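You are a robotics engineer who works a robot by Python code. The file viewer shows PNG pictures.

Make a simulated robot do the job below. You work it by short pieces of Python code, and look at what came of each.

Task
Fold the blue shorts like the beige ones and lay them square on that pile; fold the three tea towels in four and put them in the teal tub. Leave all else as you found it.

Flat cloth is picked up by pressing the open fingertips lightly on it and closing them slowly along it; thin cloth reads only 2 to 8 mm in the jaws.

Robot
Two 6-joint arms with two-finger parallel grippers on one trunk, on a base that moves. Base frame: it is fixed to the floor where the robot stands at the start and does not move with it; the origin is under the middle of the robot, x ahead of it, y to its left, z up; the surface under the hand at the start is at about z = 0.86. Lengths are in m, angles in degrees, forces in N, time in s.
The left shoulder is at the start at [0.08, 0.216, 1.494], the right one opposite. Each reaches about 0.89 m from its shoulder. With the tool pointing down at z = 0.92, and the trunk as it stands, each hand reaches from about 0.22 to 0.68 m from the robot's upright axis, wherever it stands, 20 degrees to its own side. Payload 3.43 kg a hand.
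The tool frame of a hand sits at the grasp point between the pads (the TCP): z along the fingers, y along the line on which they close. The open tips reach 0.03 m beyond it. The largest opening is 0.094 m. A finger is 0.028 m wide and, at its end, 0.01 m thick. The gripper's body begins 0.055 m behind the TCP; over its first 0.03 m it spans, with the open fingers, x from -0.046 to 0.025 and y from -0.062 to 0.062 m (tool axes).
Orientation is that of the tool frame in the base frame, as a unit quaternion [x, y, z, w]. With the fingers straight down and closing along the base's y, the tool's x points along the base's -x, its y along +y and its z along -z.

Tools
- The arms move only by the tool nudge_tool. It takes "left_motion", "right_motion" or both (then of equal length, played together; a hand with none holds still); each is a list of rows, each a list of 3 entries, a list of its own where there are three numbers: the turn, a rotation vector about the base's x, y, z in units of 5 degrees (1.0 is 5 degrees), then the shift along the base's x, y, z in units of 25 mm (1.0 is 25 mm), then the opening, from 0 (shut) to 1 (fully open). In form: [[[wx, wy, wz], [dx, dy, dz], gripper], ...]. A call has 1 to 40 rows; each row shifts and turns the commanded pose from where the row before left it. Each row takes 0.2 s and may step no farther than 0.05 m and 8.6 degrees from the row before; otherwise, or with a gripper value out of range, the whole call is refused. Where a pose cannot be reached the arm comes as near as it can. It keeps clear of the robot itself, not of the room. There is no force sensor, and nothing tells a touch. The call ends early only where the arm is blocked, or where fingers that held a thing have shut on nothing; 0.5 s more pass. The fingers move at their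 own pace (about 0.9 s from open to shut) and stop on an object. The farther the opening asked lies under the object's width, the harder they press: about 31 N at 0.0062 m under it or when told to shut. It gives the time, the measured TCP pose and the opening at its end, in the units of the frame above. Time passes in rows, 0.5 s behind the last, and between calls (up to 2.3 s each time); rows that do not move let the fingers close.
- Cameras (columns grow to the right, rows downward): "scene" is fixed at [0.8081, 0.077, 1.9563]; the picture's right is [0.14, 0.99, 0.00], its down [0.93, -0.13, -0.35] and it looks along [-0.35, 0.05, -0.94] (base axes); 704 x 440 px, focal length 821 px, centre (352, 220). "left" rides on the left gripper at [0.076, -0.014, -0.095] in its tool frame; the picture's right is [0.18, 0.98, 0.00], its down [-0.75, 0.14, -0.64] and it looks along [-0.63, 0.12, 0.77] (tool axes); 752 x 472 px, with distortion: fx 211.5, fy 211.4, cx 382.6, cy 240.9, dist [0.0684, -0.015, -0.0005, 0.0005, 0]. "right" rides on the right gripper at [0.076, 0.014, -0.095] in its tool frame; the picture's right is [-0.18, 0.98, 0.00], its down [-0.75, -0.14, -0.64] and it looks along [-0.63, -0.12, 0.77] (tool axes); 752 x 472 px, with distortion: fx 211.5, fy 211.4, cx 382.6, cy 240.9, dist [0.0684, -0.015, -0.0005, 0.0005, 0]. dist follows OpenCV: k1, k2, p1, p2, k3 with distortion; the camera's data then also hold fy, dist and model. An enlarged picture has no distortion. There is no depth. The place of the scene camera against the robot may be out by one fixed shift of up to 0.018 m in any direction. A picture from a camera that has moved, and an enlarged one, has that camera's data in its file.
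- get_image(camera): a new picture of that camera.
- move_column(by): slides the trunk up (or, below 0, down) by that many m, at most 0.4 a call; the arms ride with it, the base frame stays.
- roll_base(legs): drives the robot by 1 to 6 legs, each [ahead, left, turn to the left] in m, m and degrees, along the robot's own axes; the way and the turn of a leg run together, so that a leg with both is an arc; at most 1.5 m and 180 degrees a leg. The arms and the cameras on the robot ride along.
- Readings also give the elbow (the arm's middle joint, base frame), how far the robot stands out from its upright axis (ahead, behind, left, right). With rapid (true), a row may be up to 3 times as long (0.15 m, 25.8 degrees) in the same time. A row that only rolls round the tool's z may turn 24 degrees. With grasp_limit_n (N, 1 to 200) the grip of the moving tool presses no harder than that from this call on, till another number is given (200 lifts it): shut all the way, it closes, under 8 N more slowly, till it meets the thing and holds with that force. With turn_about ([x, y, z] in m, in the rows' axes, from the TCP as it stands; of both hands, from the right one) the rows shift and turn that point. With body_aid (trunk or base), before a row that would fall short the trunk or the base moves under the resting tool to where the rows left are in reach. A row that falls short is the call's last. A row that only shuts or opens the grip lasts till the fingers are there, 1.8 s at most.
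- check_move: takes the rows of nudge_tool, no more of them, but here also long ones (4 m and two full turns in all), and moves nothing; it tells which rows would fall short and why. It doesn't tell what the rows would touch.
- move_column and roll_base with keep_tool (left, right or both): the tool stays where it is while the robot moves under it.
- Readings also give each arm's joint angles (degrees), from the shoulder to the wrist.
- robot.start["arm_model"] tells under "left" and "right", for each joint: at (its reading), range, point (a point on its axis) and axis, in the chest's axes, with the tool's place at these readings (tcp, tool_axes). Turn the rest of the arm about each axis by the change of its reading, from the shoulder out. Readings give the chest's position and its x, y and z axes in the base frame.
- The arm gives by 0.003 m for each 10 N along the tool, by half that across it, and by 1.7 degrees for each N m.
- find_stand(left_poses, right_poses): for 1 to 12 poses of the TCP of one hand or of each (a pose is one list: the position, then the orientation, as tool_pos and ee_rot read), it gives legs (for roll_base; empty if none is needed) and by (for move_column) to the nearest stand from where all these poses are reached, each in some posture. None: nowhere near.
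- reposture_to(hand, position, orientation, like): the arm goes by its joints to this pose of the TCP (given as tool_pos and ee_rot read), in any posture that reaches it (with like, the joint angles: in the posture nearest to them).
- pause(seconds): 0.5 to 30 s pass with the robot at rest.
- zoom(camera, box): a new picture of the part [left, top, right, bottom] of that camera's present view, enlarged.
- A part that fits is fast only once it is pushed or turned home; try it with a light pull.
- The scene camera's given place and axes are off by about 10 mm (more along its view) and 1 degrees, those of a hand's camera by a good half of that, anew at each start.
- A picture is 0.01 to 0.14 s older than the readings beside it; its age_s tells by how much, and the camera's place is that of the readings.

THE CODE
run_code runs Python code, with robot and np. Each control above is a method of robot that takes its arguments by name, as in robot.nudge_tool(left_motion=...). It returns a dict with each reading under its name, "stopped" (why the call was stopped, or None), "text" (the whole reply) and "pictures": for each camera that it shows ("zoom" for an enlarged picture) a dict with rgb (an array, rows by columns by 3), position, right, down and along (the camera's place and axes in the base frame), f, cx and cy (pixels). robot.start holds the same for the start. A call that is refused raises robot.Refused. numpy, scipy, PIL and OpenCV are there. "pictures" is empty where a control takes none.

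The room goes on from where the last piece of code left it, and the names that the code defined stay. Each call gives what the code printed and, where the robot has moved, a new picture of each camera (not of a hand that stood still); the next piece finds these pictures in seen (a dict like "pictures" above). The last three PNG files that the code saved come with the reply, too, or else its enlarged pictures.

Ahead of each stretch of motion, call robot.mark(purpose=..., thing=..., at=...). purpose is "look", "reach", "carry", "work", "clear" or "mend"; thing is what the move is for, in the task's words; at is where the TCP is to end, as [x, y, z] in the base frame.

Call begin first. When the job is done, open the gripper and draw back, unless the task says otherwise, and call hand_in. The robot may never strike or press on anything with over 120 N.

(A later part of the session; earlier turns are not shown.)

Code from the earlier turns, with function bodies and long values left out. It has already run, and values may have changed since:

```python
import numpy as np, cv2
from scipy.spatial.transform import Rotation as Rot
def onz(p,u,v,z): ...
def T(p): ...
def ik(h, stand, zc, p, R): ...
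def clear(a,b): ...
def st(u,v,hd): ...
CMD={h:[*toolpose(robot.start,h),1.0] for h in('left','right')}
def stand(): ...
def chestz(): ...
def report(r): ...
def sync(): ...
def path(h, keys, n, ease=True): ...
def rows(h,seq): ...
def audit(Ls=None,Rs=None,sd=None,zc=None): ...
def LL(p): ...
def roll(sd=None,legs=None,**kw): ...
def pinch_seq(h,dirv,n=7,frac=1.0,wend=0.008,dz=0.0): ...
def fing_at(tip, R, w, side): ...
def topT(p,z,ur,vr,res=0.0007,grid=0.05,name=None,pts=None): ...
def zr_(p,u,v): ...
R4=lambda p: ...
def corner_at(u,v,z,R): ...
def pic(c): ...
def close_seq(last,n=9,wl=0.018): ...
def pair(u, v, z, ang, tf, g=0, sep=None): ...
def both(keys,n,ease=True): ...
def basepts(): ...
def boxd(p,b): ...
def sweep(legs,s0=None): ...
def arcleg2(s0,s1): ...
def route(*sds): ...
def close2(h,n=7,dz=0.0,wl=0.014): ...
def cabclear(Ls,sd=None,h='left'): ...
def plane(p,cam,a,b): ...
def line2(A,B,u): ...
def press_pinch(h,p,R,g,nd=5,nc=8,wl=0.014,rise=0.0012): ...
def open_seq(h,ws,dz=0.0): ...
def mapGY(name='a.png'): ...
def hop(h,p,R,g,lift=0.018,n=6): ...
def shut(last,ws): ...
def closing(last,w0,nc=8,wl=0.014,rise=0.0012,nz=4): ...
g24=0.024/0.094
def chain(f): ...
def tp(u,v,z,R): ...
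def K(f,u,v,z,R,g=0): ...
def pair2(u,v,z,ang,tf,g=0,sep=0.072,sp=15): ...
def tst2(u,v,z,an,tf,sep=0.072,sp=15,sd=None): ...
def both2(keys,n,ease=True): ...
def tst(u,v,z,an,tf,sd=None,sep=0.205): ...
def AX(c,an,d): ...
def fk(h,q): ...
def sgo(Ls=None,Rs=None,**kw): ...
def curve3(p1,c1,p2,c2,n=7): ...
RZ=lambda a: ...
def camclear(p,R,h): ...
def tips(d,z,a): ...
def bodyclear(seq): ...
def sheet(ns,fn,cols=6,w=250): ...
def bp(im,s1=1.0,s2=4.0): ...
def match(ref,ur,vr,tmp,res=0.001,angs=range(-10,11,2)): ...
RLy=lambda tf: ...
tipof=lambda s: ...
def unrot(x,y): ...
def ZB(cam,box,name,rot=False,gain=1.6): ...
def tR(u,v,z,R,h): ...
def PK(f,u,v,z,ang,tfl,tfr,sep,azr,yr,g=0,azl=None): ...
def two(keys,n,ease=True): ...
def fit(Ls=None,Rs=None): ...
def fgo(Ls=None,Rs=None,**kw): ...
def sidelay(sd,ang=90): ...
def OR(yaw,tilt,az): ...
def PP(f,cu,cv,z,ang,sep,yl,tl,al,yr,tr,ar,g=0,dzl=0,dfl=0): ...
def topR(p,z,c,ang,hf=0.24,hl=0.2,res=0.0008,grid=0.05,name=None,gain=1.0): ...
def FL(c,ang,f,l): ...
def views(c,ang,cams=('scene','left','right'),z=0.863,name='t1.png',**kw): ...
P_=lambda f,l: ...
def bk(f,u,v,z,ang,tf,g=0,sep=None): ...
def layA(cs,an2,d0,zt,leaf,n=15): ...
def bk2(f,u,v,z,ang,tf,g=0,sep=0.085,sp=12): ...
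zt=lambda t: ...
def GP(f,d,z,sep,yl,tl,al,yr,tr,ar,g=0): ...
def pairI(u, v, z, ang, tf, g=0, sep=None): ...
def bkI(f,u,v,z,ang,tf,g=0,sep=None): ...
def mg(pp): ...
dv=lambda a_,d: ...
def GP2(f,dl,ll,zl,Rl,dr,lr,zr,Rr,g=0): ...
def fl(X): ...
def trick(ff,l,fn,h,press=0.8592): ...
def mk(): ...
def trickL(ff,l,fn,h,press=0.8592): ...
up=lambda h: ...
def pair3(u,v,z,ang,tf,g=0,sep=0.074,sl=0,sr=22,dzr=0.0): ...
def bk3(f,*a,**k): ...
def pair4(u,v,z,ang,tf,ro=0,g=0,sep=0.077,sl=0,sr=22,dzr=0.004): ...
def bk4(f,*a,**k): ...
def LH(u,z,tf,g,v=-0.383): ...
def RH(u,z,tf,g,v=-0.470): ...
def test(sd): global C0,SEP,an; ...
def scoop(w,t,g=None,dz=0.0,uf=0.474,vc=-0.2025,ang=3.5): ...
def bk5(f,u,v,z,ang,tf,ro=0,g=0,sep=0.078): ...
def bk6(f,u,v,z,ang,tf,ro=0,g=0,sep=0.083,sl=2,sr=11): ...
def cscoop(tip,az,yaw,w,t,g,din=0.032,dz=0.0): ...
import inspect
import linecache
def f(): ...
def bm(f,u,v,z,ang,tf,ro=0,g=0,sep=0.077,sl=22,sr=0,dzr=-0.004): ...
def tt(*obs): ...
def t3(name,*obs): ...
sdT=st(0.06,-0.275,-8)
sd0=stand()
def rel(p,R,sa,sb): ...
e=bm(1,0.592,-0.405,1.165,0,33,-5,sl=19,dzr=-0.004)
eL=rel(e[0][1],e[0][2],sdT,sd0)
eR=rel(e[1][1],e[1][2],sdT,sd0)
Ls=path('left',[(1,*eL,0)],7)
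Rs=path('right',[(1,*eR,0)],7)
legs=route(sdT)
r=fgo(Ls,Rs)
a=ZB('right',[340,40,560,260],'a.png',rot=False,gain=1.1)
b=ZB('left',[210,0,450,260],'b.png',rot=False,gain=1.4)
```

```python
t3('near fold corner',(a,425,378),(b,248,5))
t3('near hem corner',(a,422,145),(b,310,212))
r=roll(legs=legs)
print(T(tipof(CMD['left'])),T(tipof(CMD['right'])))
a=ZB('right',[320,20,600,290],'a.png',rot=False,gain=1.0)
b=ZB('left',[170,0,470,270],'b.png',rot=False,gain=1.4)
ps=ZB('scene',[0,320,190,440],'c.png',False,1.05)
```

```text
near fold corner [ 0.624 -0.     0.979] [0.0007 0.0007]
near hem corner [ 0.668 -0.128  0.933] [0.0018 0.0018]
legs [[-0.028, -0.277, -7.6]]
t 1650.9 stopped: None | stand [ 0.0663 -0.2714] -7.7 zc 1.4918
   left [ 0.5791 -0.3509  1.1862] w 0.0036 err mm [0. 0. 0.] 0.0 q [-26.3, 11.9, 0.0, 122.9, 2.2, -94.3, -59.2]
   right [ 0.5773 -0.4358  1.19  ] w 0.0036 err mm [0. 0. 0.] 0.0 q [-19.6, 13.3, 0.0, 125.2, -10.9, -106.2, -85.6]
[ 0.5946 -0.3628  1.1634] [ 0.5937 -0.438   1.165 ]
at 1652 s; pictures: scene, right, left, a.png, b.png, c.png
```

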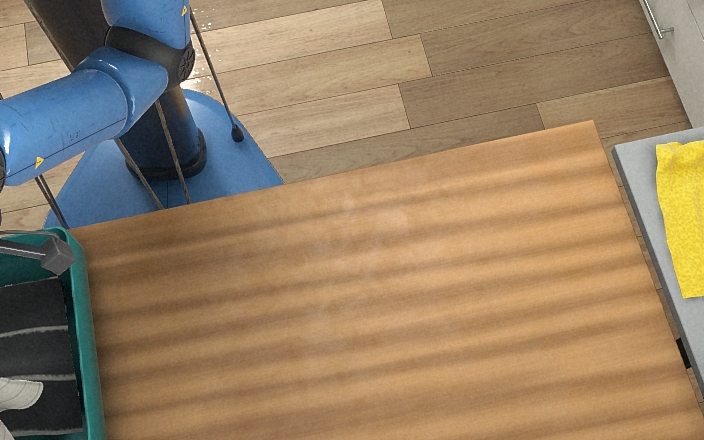

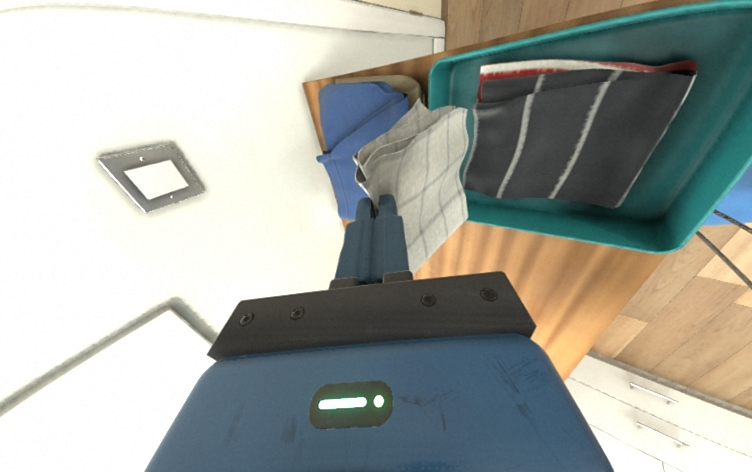

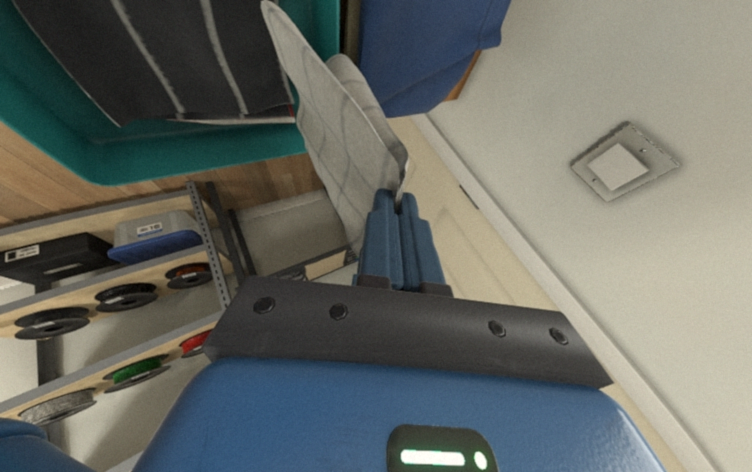

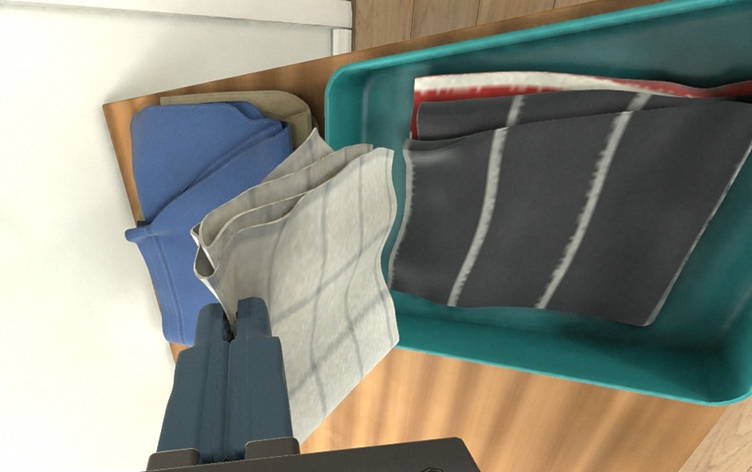

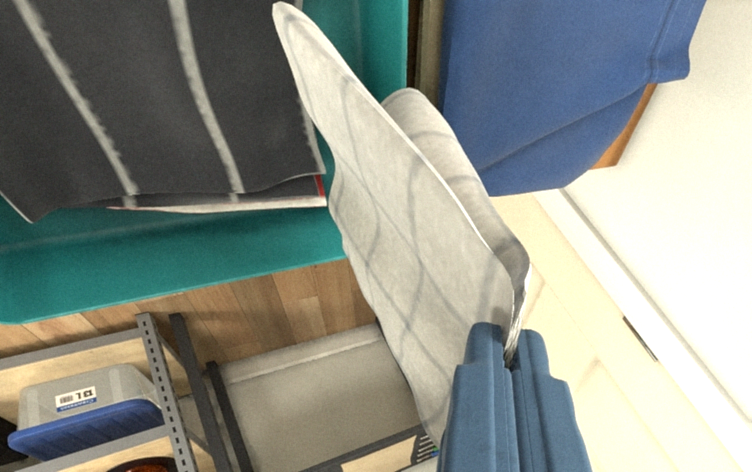

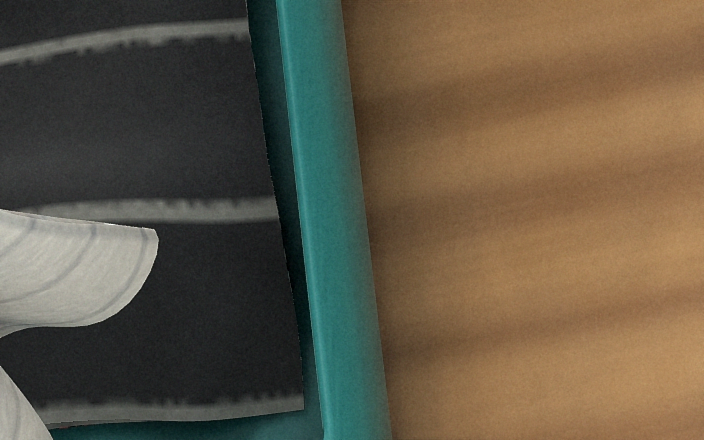

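```python
t3('near fold corner',(a,398,342),(b,277,4),(ps,155,230))
for px in[(392,152),(372,146),(316,128)]:
    print(px,[np.round(T(onz(a,*px,z)),3) for z in(0.97,0.985,1.0)])
print('wing',[np.round(T(onz(b,412,89,z)),3) for z in(0.97,0.985,1.0)])
vt=-0.408
def bw(f,u,z,tf,ro,g=0,v=None,**k): return bm(f,u,vt if v is None else v,z,0,tf,ro,g,**{'sl':19,**k})
keys=[bw(0.13,0.577,1.14,31,-1),bw(0.25,0.580,1.108,31,2),bw(0.38,0.613,1.088,31,2),bw(0.52,0.580,1.062,31,2),bw(0.66,0.538,1.021,30,2),bw(0.85,0.47,0.958,23,2),bw(1,0.435,0.922,16,2)]
Ls,Rs=two(keys,34)
audit(Ls,Rs); print(bodyclear(Ls),bodyclear(Rs),min(camclear(p,R,'left') for p,R,g in Ls),min(camclear(p,R,'right') for p,R,g in Rs))
print([tuple(float(q) for q in np.round(T((tipof(x)+tipof(y))/2),3)[[0,2]]) for x,y in zip(Ls,Rs)])
```

```text
near fold corner [ 0.576 -0.339  0.981] [0.0012 0.002  0.0011]
(392, 152) [array([ 0.595, -0.476,  0.97 ]), array([ 0.59 , -0.478,  0.985]), array([ 0.586, -0.48 ,  1.   ])]
(372, 146) [array([ 0.609, -0.481,  0.97 ]), array([ 0.604, -0.482,  0.985]), array([ 0.598, -0.484,  1.   ])]
(316, 128) [array([ 0.65 , -0.495,  0.97 ]), array([ 0.643, -0.496,  0.985]), array([ 0.636, -0.497,  1.   ])]
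wing [array([ 0.647, -0.378,  0.97 ]), array([ 0.64 , -0.371,  0.985]), array([ 0.633, -0.363,  1.   ])]
margin L,R [19.   8.6] at [4 1] clear 0.018 at 0 elbow z 1.128
   left max step 16.9 mm 1.4 deg
   right max step 16.9 mm 1.4 deg
0.0414 0.0447 0.07 0.074
[(0.591, 1.161), (0.587, 1.158), (0.584, 1.154), (0.58, 1.149), (0.578, 1.144), (0.577, 1.138), (0.577, 1.131), (0.578, 1.122), (0.579, 1.113), (0.58, 1.106), (0.587, 1.1), (0.599, 1.095), (0.61, 1.09), (0.613, 1.084), (0.607, 1.078), (0.597, 1.072), (0.586, 1.064), (0.576, 1.056), (0.565, 1.046), (0.554, 1.035), (0.543, 1.024), (0.531, 1.012), (0.518, 1.001), (0.505, 0.989), (0.493, 0.978), (0.482, 0.967), (0.472, 0.958), (0.464, 0.95), (0.457, 0.943), (0.451, 0.937), (0.446, 0.932), (0.442, 0.927), (0.438, 0.923), (0.435, 0.92)]
at 1652 s; pictures: none, as the robot has not moved
```

```python
vt=-0.407
keys=[bw(0.13,0.579,1.14,31,-2),bw(0.25,0.582,1.110,31,0),bw(0.38,0.617,1.090,31,0),bw(0.52,0.592,1.058,31,0),bw(0.66,0.545,1.021,30,0),bw(0.85,0.472,0.958,23,0),bw(1,0.435,0.922,16,0)]
LA,RA_=two(keys,32)
audit(LA,RA_)
print([tuple(float(q) for q in np.round(T((tipof(x)+tipof(y))/2),3)[[0,2]]) for x,y in zip(LA,RA_)])
robot.mark(purpose='carry',thing='white checked tea towel: into the teal tub',at=LL(LA[-1][0]))
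r=fgo(LA[:18],RA_[:18])
if r['stopped']: sync()
print(T(tipof(CMD['left'])),T(tipof(CMD['right'])))
a=ZB('right',[320,20,600,260],'a.png',rot=False,gain=1.0)
b=ZB('left',[170,0,470,250],'b.png',rot=False,gain=1.4)
ps=ZB('scene',[0,340,130,440],'c.png',False,1.1)
```

```text
margin L,R [19.7  8.7] at [3 1] clear 0.018 at 0 elbow z 1.128
   left max step 18.7 mm 1.5 deg
   right max step 18.7 mm 1.5 deg
[(0.591, 1.161), (0.588, 1.157), (0.584, 1.153), (0.581, 1.148), (0.579, 1.142), (0.579, 1.136), (0.579, 1.128), (0.58, 1.119), (0.581, 1.111), (0.585, 1.104), (0.598, 1.099), (0.611, 1.094), (0.617, 1.087), (0.614, 1.079), (0.606, 1.07), (0.597, 1.061), (0.587, 1.051), (0.575, 1.042), (0.561, 1.031), (0.547, 1.021), (0.533, 1.009), (0.518, 0.997), (0.504, 0.984), (0.49, 0.972), (0.478, 0.962), (0.469, 0.953), (0.461, 0.946), (0.454, 0.939), (0.448, 0.933), (0.442, 0.928), (0.438, 0.924), (0.435, 0.92)]
t 1655.9 stopped: None | stand [ 0.0662 -0.2716] -7.7 zc 1.4918
   left [ 0.5594 -0.3616  1.0684] w 0.0036 err mm [-0.7 -3.   0.6] 0.2 q [-30.2, 4.2, 0.0, 111.0, -2.3, -79.7, -57.5]
   right [ 0.5577 -0.4471  1.0654] w 0.0036 err mm [-1.6 -1.7  0.2] 0.4 q [-15.9, 0.8, 0.0, 116.2, -4.0, -86.0, -82.7]
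[ 0.5749 -0.3685  1.0435] [ 0.5749 -0.4455  1.0395]
at 1656 s; pictures: scene, right, left, a.png, b.png, c.png
```

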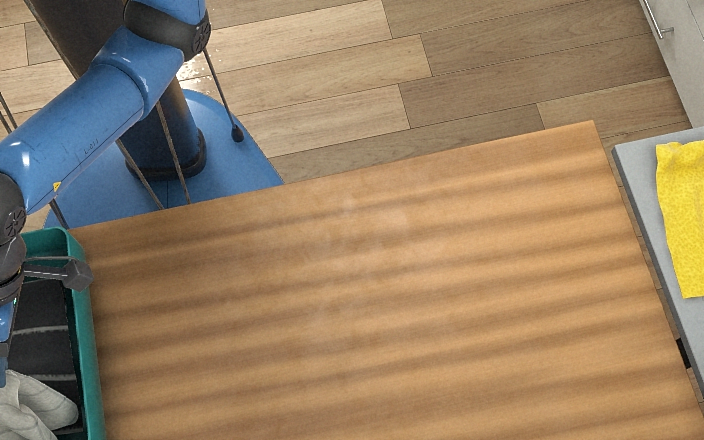

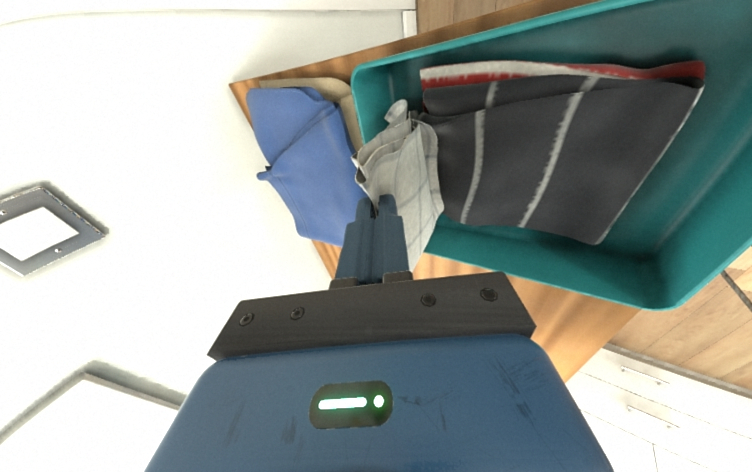

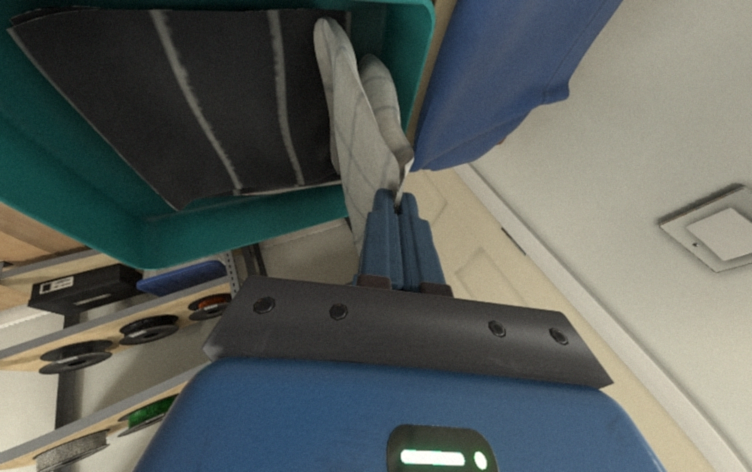

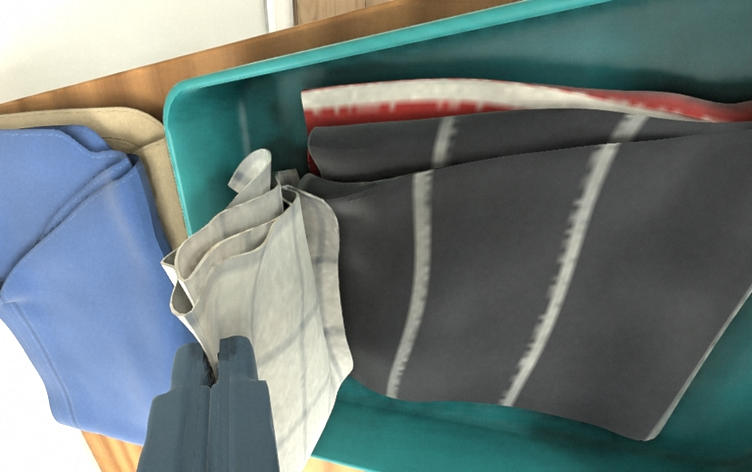

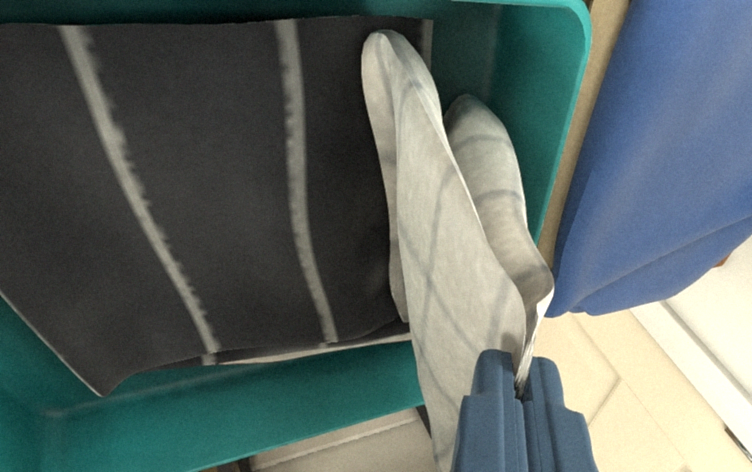

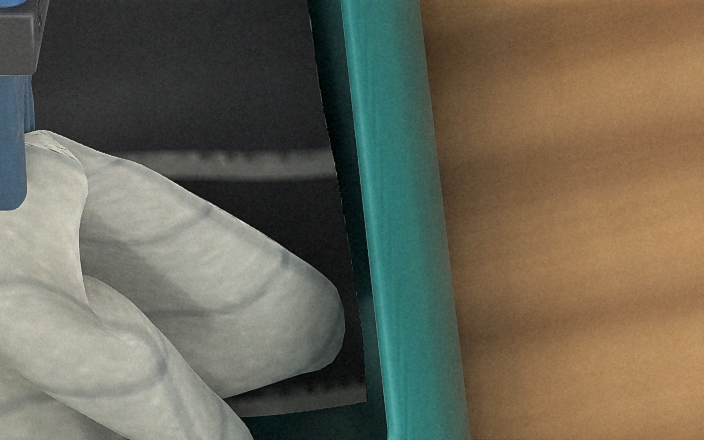

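```python
a2=ZB('right',[370,85,470,225],'a.png',rot=False,gain=1.15)
b2=ZB('left',[290,0,430,200],'b.png',rot=False,gain=1.6)
print(T(a2['position']),T(b2['position']))
```

```text
[ 0.4904 -0.5288  1.1428] [ 0.5103 -0.2614  1.1129]
at 1656 s; pictures: a.png, b.png
```

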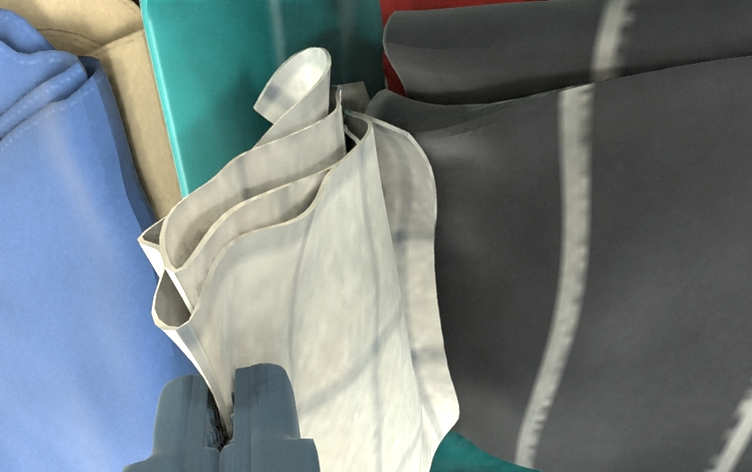

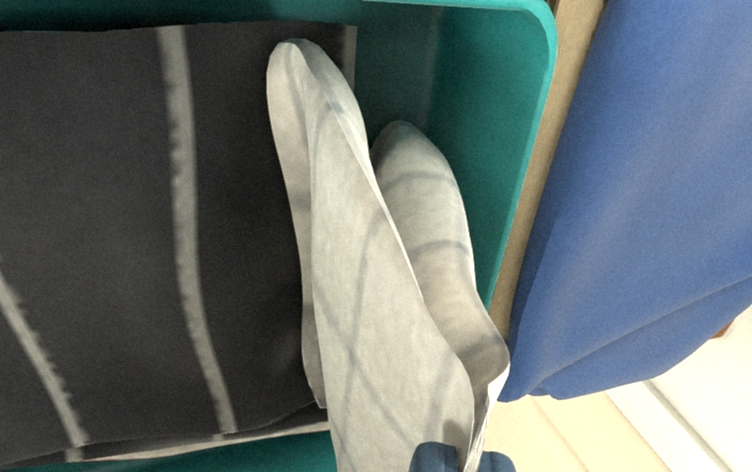

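```python
t3('hem corner',(a2,412,133),(b2,320,405))
t3('fold corner',(a2,458,412),(b2,272,50))
for x in curve3(a2,[(412,133),(432,180),(435,260),(445,340),(458,412)],b2,[(320,405),(304,370),(302,260),(285,170),(270,90),(272,50)],6): print(np.round(x[0],3),x[1])
# grey stripe nearest the far end
for x in curve3(a2,[(577,90),(577,200),(565,300),(535,390),(525,460)],b2,[(228,432),(200,340),(190,250),(186,150),(172,30)],6): print('stripe',np.round(x[0],3),x[1])
```

```text
hem corner [ 0.588 -0.468  0.904] [0.001 0.001]
fold corner [ 0.588 -0.34   0.862] [0.0012 0.0012]
[ 0.589 -0.466  0.899] 0.0001
[ 0.585 -0.454  0.897] 0.0001
[ 0.6   -0.42   0.854] 0.0001
[ 0.594 -0.398  0.864] 0.0001
[ 0.589 -0.373  0.87 ] 0.0001
[ 0.584 -0.347  0.873] 0.0006
stripe [ 0.589 -0.424  0.668] 0.0
stripe [ 0.556 -0.425  0.814] 0.0
stripe [ 0.542 -0.42   0.881] 0.0
stripe [ 0.535 -0.417  0.929] 0.0
stripe [ 0.55  -0.36   0.879] 0.0
stripe [ 0.53  -0.401  0.971] 0.0
at 1656 s; pictures: none, as the robot has not moved
```

```python
vt=-0.408
keysA=[bw(0.35,0.592,1.105,34,0),bw(0.62,0.625,1.14,40,0),bw(0.85,0.682,1.135,44,0),bw(1,0.692,1.112,44,0)]
Ls,Rs=two(keysA,16)
audit(Ls,Rs)
for x,y in list(zip(Ls,Rs))[::2]+[(Ls[-1],Rs[-1])]:
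    a_=ik('left',stand(),chestz(),x[0],x[1]); b_=ik('right',stand(),chestz(),y[0],y[1]); print(np.round(T((tipof(x)+tipof(y))/2),3),np.round(a_['q']),np.round(b_['q']),round(a_['m']),round(b_['m']),round(clear(a_,b_),3))
c=robot.check_move(left_motion=rows('left',Ls),right_motion=rows('right',Rs)); print(c['text'][:600])
```

```text
margin L,R [28.  21.6] at [6 6] clear 0.019 at 0 elbow z 1.13
   left max step 20.5 mm 1.9 deg
   right max step 20.4 mm 1.9 deg
[ 0.575 -0.407  1.049] [-30.   4.   0. 112.  -2. -81. -58.] [-16.   1.   0. 117.  -4. -88. -83.] 34 27 0.019
[ 0.579 -0.407  1.068] [-30.   5.   0. 114.  -3. -83. -58.] [-16.   3.   0. 119.  -4. -90. -83.] 32 25 0.019
[ 0.587 -0.408  1.091] [-30.   7.   0. 116.  -3. -86. -59.] [-16.   4.   0. 121.  -4. -92. -83.] 29 23 0.019
[ 0.598 -0.408  1.115] [-30.   9.   0. 117.  -4. -87. -60.] [-16.   7.   0. 122.  -5. -93. -84.] 28 22 0.019
[ 0.618 -0.408  1.136] [-29.  11.   0. 117.  -5. -86. -62.] [-16.   9.   0. 122.  -5. -91. -84.] 29 24 0.019
[ 0.653 -0.408  1.137] [-27.  13.   0. 112.  -5. -80. -64.] [-15.  11.   0. 116.  -5. -86. -84.] 35 29 0.019
[ 0.683 -0.408  1.132] [-25.  16.   0. 107.  -5. -76. -66.] [-15.  14.   0. 111.  -5. -81. -84.] 39 34 0.019
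[ 0.691 -0.408  1.117] [-24.  16.   0. 104.  -4. -73. -66.] [-15.  14.   0. 107.  -5. -78. -84.] 42 37 0.019
[ 0.692 -0.408  1.11 ] [-24.  15.   0. 103.  -4. -72. -66.] [-15.  14.   0. 106.  -5. -77. -84.] 43 38 0.019
every row is in reach
at 1656 s; pictures: scene
```

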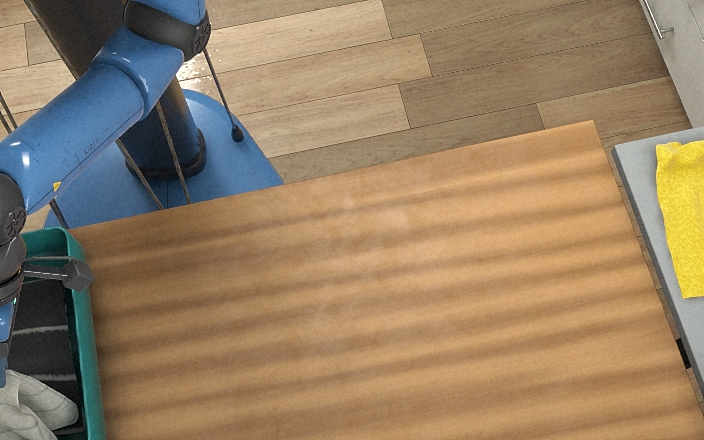

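```python
keysA=[bw(0.36,0.588,1.108,31,0),bw(0.6,0.615,1.143,33,0),bw(0.84,0.682,1.138,31,0),bw(1,0.694,1.106,30,0)]
Ls,Rs=two(keysA,17)
audit(Ls,Rs)
robot.mark(purpose='mend',thing='white checked tea towel: free its tucked end and hang it over the far rim',at=LL(Ls[-1][0]))
r=fgo(Ls,Rs)
if r['stopped']: sync()
a=ZB('right',[330,50,560,260],'a.png',rot=False,gain=1.0)
b=ZB('left',[200,0,470,250],'b.png',rot=False,gain=1.4)
```

```text
margin L,R [21.7 14.7] at [8 8] clear 0.019 at 16 elbow z 1.13
   left max step 23.8 mm 0.8 deg
   right max step 23.8 mm 0.8 deg
t 1660.2 stopped: None | stand [ 0.0663 -0.2716] -7.7 zc 1.4918
   left [ 0.6798 -0.3622  1.1313] w 0.0036 err mm [ 0.2 -2.4  0.7] 0.1 q [-21.1, 22.9, 0.0, 97.1, 3.4, -85.1, -65.7]
   right [ 0.6783 -0.4475  1.1278] w 0.0036 err mm [-0.6 -1.1 -0.2] 0.2 q [-13.8, 22.6, 0.0, 98.8, -3.0, -91.3, -85.0]
at 1661 s; pictures: scene, right, left, a.png, b.png
```

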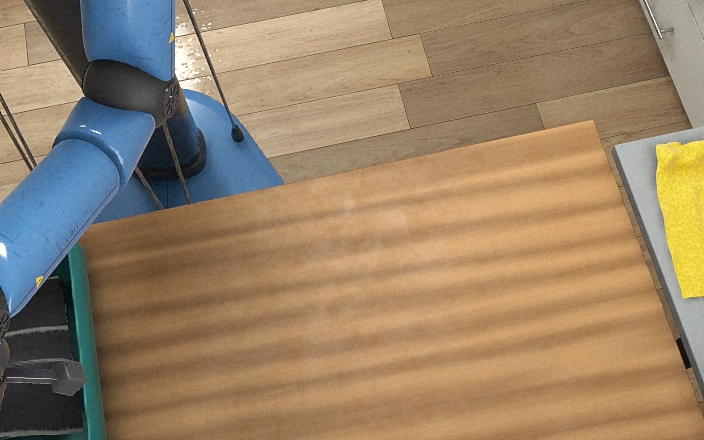

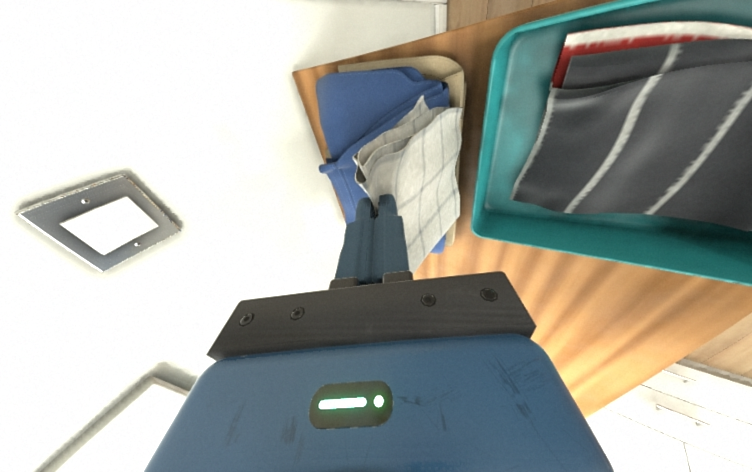

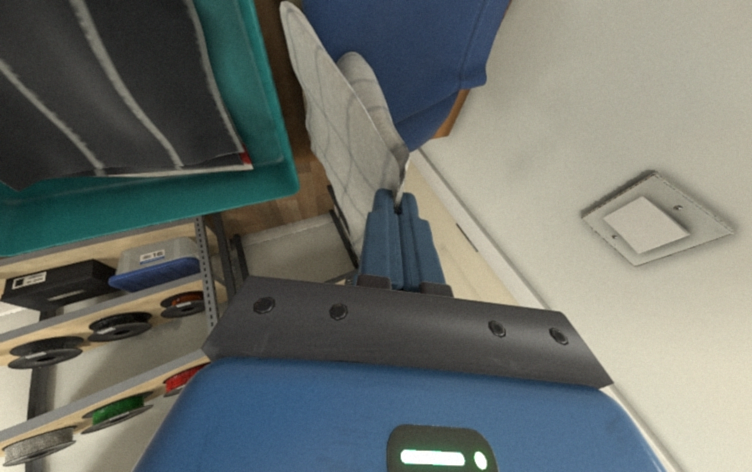

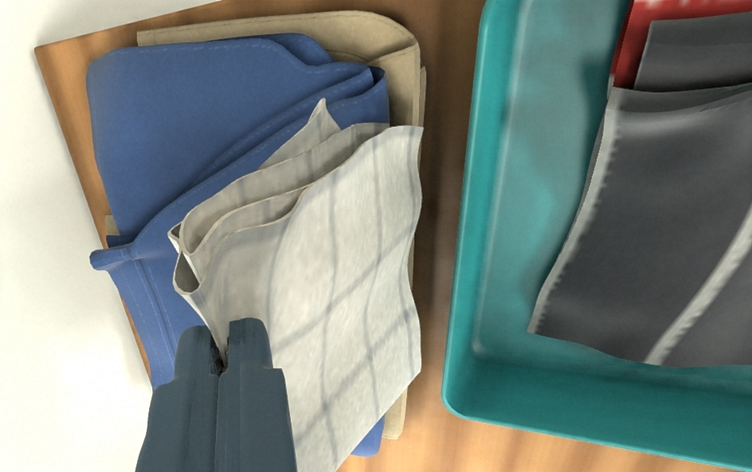

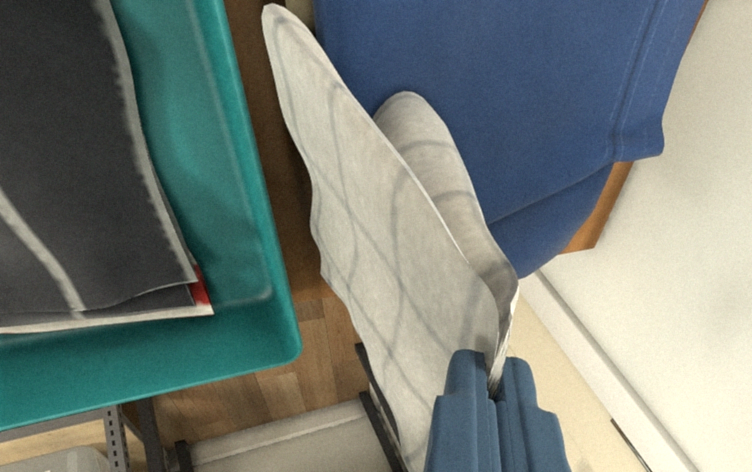

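```python
keys=[bw(0.28,0.652,1.086,31,0),bw(0.58,0.595,1.052,31,0),bw(1,0.52,1.0,29,0)]
Ls,Rs=two(keys,15)
audit(Ls,Rs)
robot.mark(purpose='carry',thing='white checked tea towel: into the teal tub',at=LL(bw(1,0.43,0.92,16,0)[0][1]))
r=fgo(Ls,Rs)
if r['stopped']: sync()
a=ZB('right',[250,40,500,270],'a.png',rot=False,gain=1.0)
b=ZB('left',[270,0,540,240],'b.png',rot=False,gain=1.4)
ps=ZB('scene',[0,340,130,440],'c.png',False,1.1)
```

```text
margin L,R [30.  23.5] at [0 0] clear 0.019 at 14 elbow z 1.128
   left max step 19.2 mm 0.4 deg
   right max step 19.2 mm 0.4 deg
t 1664.7 stopped: None | stand [ 0.0663 -0.2716] -7.7 zc 1.4918
   left [ 0.5061 -0.362   1.0257] w 0.0036 err mm [ 0.1 -2.3  0.9] 0.5 q [-35.5, -3.3, 0.0, 112.0, -4.5, -74.3, -52.1]
   right [ 0.5045 -0.4476  1.0222] w 0.0036 err mm [-0.8 -1.2 -0. ] 0.3 q [-17.2, -8.4, 0.0, 118.3, -4.6, -81.1, -81.1]
at 1665 s; pictures: scene, right, left, a.png, b.png, c.png
```

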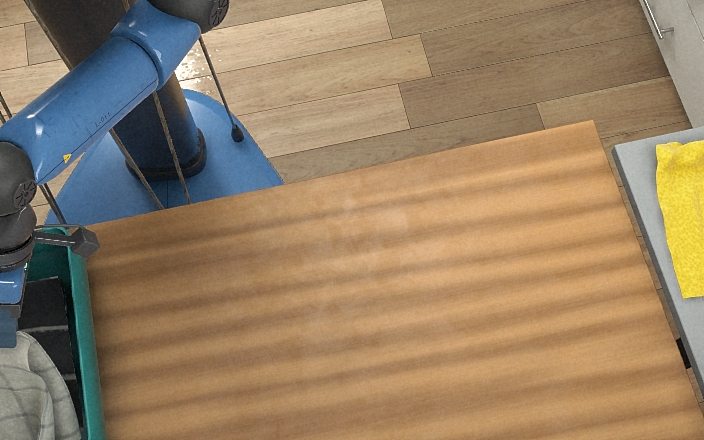

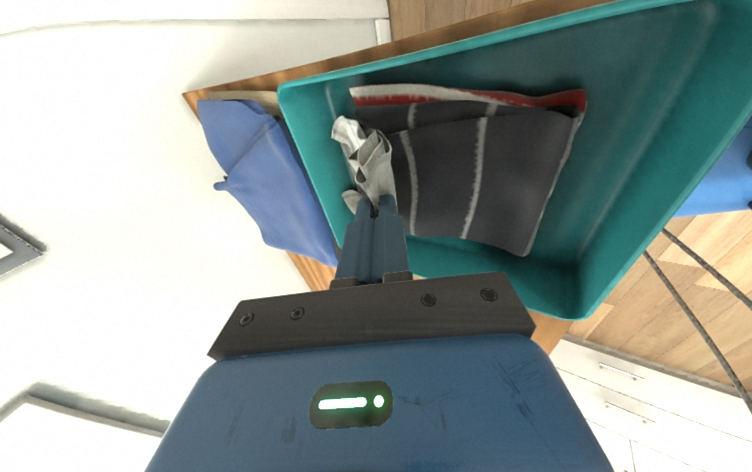

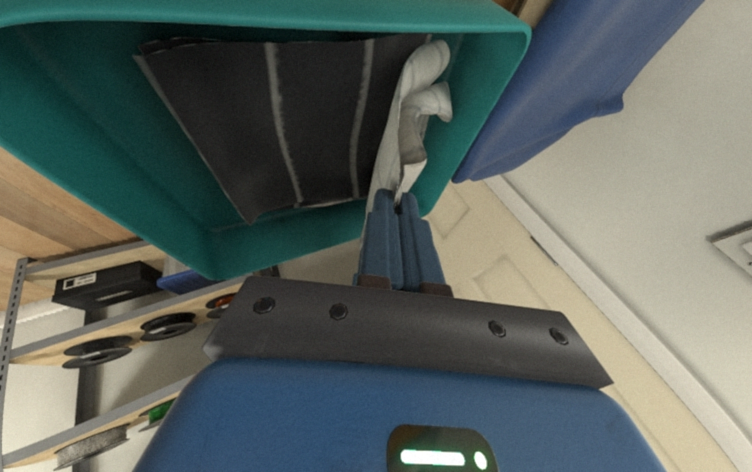

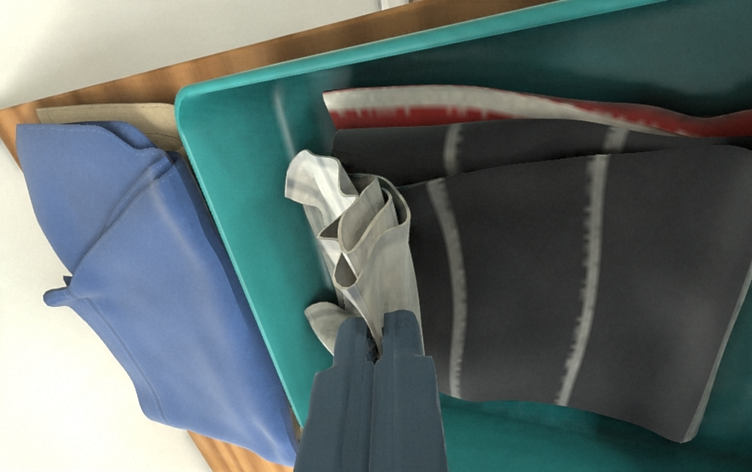

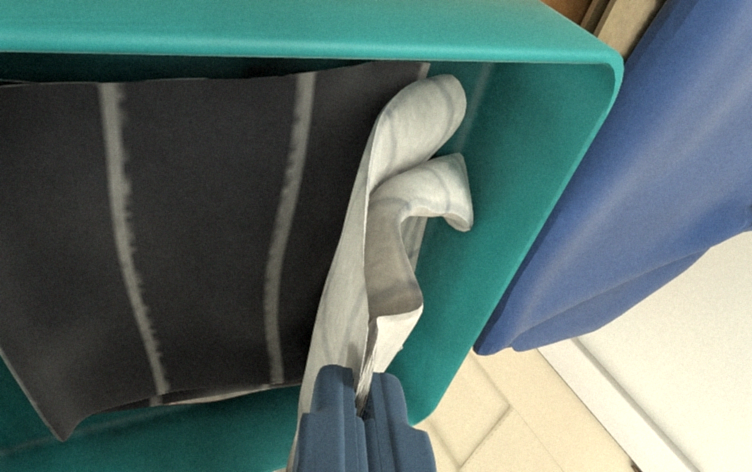

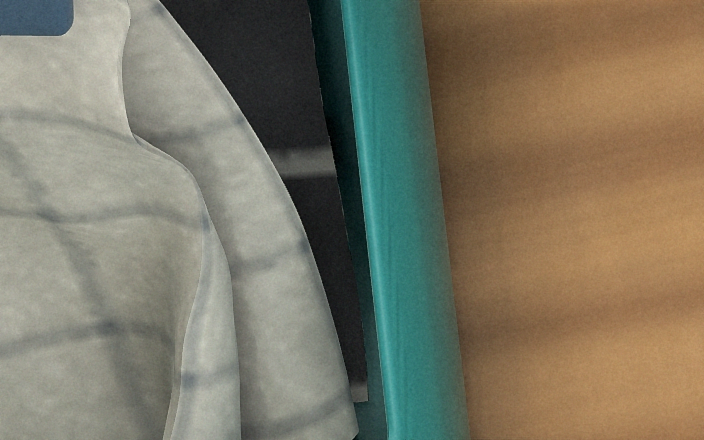

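```python
keys=[bw(0.55,0.470,0.955,23,0),bw(1,0.434,0.918,16,-1)]
Ls,Rs=two(keys,11)
audit(Ls,Rs); print(bodyclear(Ls),bodyclear(Rs),min(camclear(p,R,'left') for p,R,g in Ls),min(camclear(p,R,'right') for p,R,g in Rs))
assert min(bodyclear(Ls),bodyclear(Rs))>0.012
r=fgo(Ls,Rs)
if r['stopped']: sync()
views((0.51,-0.4135),0,z=0.893,hf=0.17,hl=0.13,res=0.0006,gain=1.1,grid=0.025)
a=ZB('right',[170,90,450,280],'a.png',rot=True,gain=0.95)
b=ZB('left',[340,50,640,250],'b.png',rot=False,gain=1.4)
```

```text
margin L,R [34.9 28.5] at [0 0] clear 0.019 at 9 elbow z 1.128
   left max step 12.9 mm 1.6 deg
   right max step 12.7 mm 1.6 deg
0.0329 0.0429 0.062 0.076
t 1667.9 stopped: None | stand [ 0.0663 -0.2716] -7.7 zc 1.4918
   left [ 0.426  -0.362   0.9454] w 0.0034 err mm [ 0.1 -2.7  1. ] 0.1 q [-40.3, -9.0, 0.0, 106.1, 2.0, -71.7, -44.8]
   right [ 0.4249 -0.4473  0.9432] w 0.0036 err mm [-0.7 -1.3 -0.3] 0.2 q [-19.5, -15.4, 0.0, 113.4, -4.2, -82.4, -78.4]
at 1668 s; pictures: scene, right, left, t1.png, a.png, b.png
```

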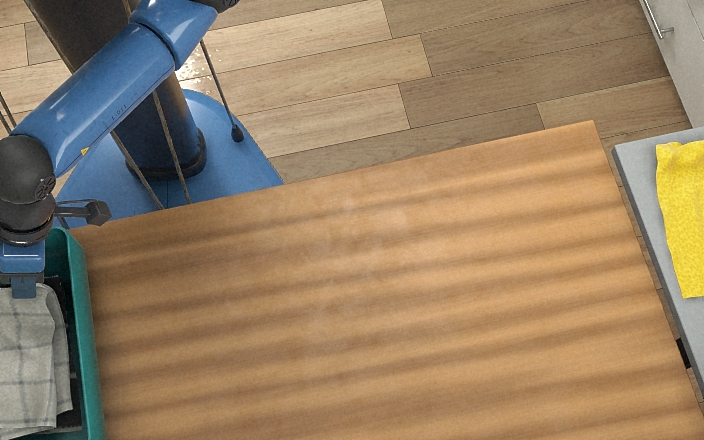

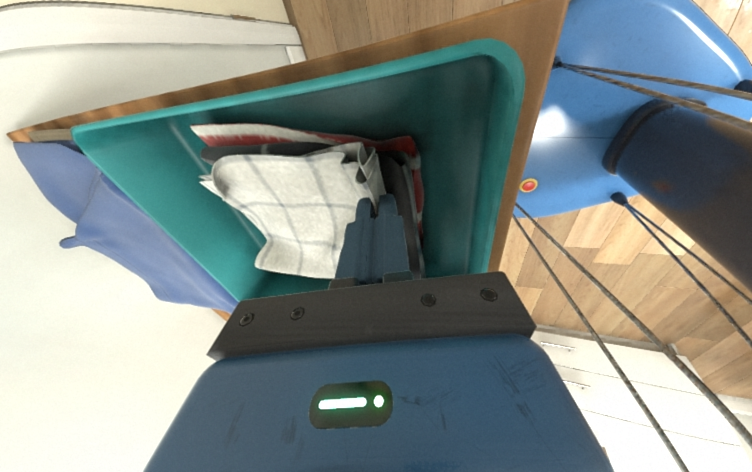

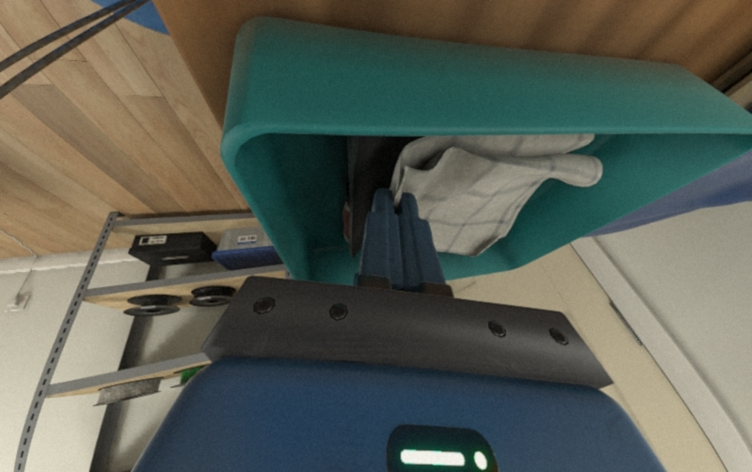

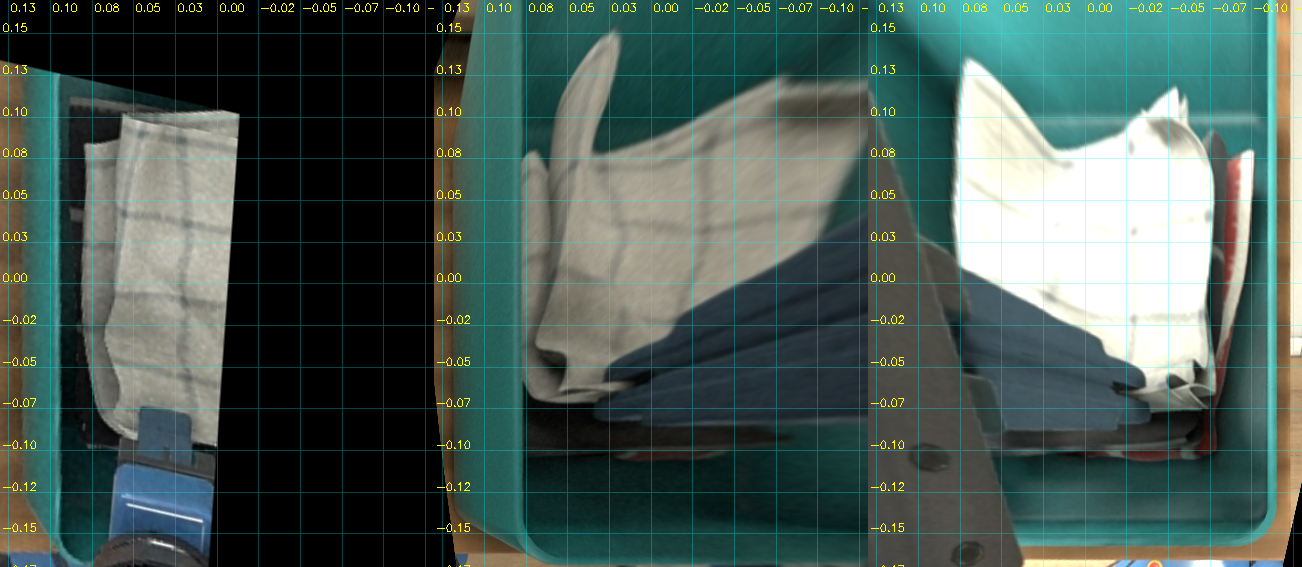

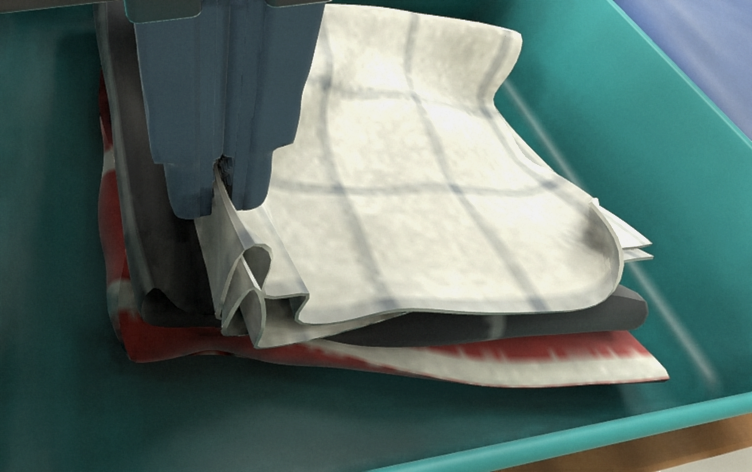

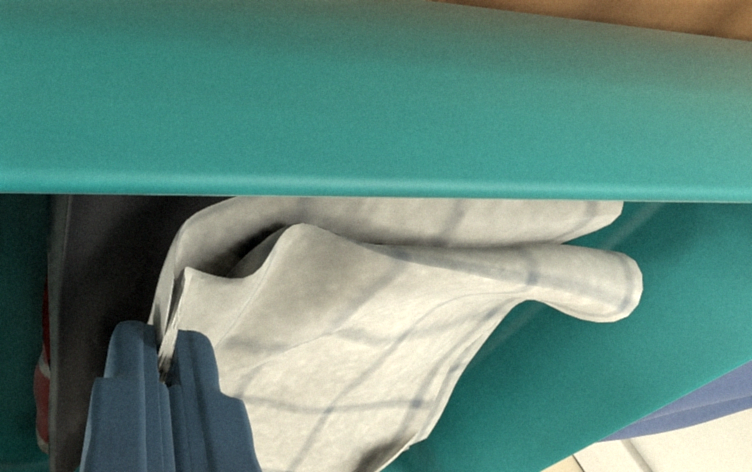

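```python
keys=[bw(0.25,0.433,0.917,15,-1,g24),bw(0.7,0.417,0.913,5,-1,g24),bw(1,0.407,0.909,1,-1,g24)]
Ls,Rs=two(keys,8,ease=False)
def f():
    CMD['left']=list(Ls[-1]); CMD['right']=list(Rs[-1])
    return two([bw(0.5,0.409,0.948,2,-1,g24,sep=0.08),bw(1,0.44,0.985,8,-1,g24,sep=0.085)],8)
a_,b_=chain(f); Ls+=a_; Rs+=b_
audit(Ls,Rs); print(bodyclear(Ls),bodyclear(Rs),min(camclear(p,R,'left') for p,R,g in Ls),min(camclear(p,R,'right') for p,R,g in Rs),min(ik('left',stand(),chestz(),p,R)['q'][0] for p,R,g in Ls))
assert min(bodyclear(Ls),bodyclear(Rs))>0.012
robot.mark(purpose='clear',thing='white checked tea towel: let go',at=LL(Ls[-1][0]))
r=fgo(Ls,Rs)
if r['stopped']: sync()
views((0.51,-0.4135),0,z=0.90,hf=0.17,hl=0.13,res=0.0006,gain=1.0,grid=0.025)
a=ZB('right',[200,70,470,270],'a.png',rot=True,gain=0.95)
b=ZB('left',[330,40,600,240],'b.png',rot=False,gain=1.4)
```

```text
margin L,R [24.2  9.8] at [15 13] clear 0.019 at 7 elbow z 1.128
   left max step 13.4 mm 3.3 deg
   right max step 13.3 mm 3.3 deg
0.0329 0.0429 0.061 0.076 -40.200702719340164
t 1671.6 stopped: None | stand [ 0.0663 -0.2716] -7.7 zc 1.4918
   left [ 0.4358 -0.357   1.0122] w 0.0234 err mm [-0.  -1.8  0. ] 0.3 q [-34.8, -4.0, 0.0, 114.3, 9.5, -91.1, -47.2]
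   right [ 0.4358 -0.4525  1.0119] w 0.0237 err mm [ 0.2 -2.4  0.5] 0.3 q [-16.8, -7.4, 0.0, 120.0, -2.1, -104.8, -81.8]
at 1672 s; pictures: scene, right, left, t1.png, a.png, b.png
```

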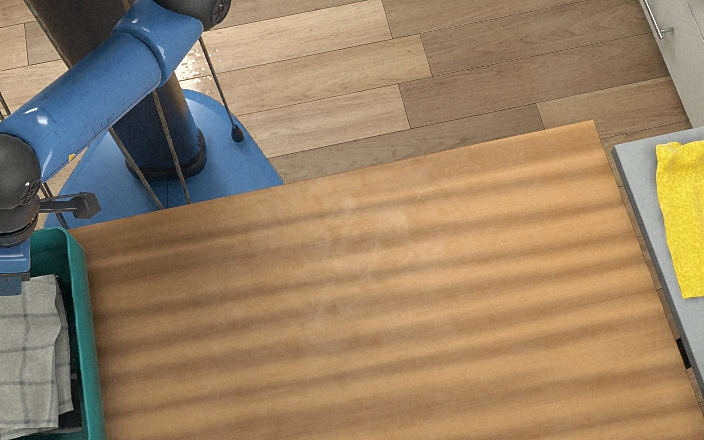

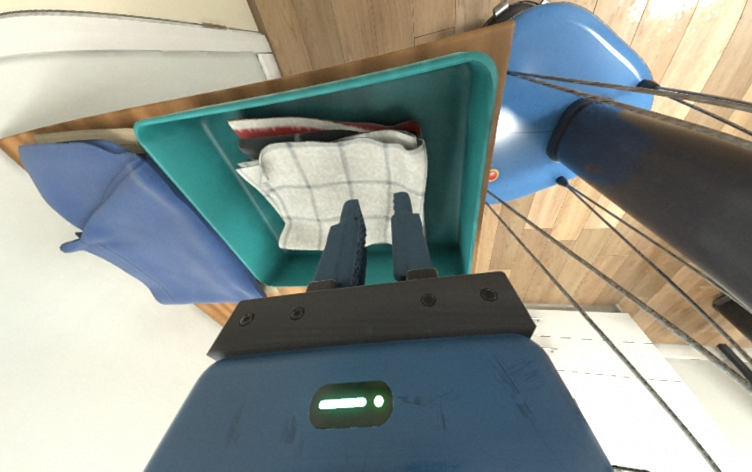

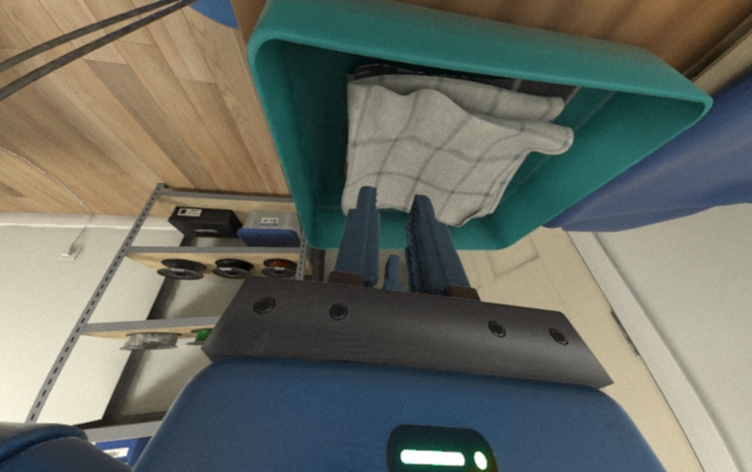

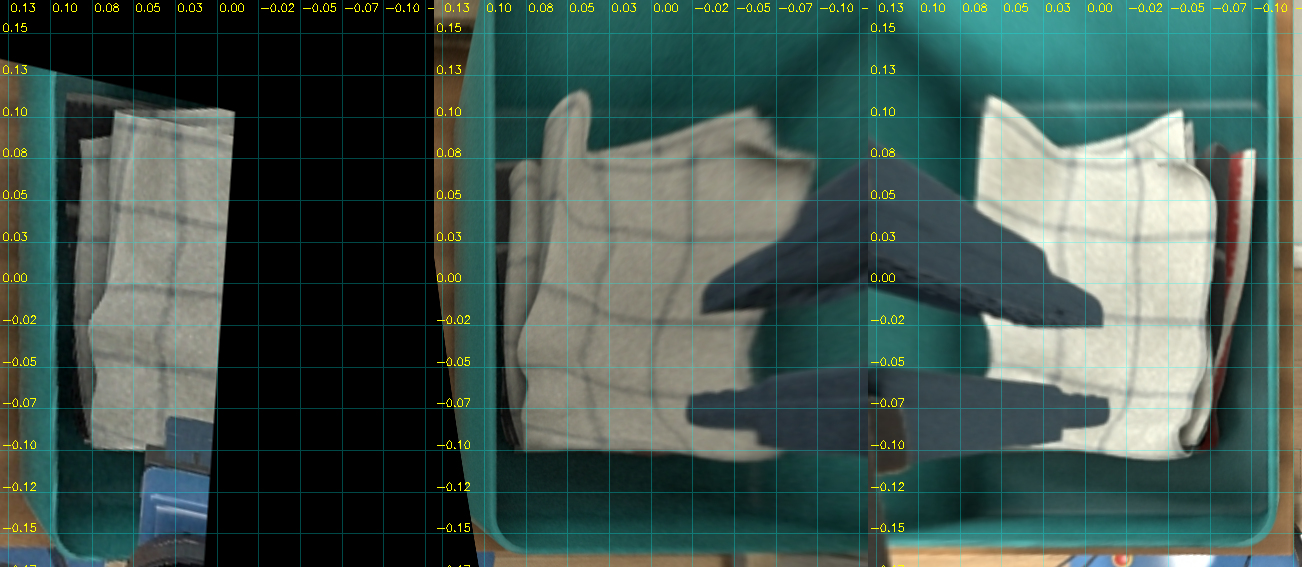

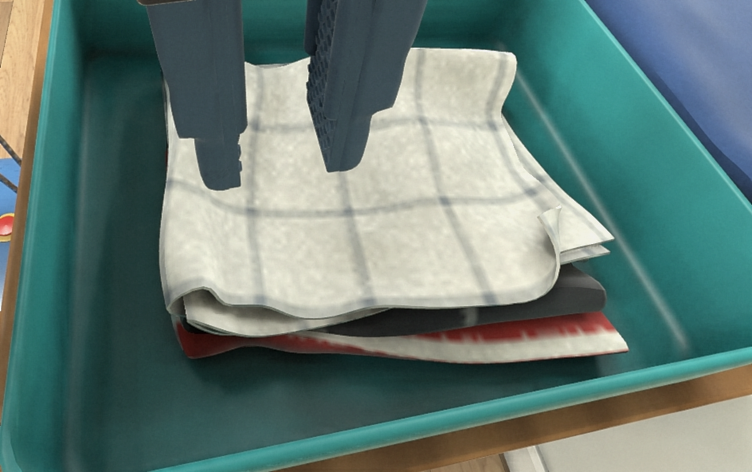

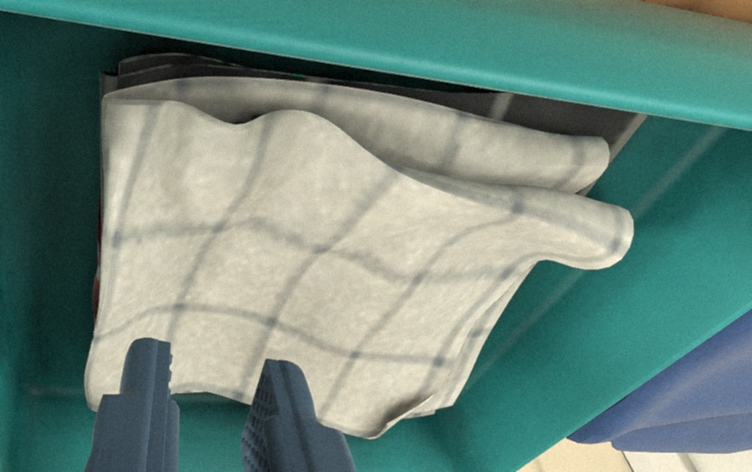

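```python
ps=ZB('scene',[0,260,110,440],'c.png',False,1.1)
a2=ZB('right',[225,125,325,265],'a.png',rot=True,gain=0.9)
b2=ZB('left',[440,80,590,235],'b.png',rot=False,gain=1.4)
print(ps['rgb'].shape,a2['rgb'].shape,b2['rgb'].shape)
```

```text
(440, 704, 3) (472, 752, 3) (472, 752, 3)
at 1672 s; pictures: c.png, a.png, b.png
```

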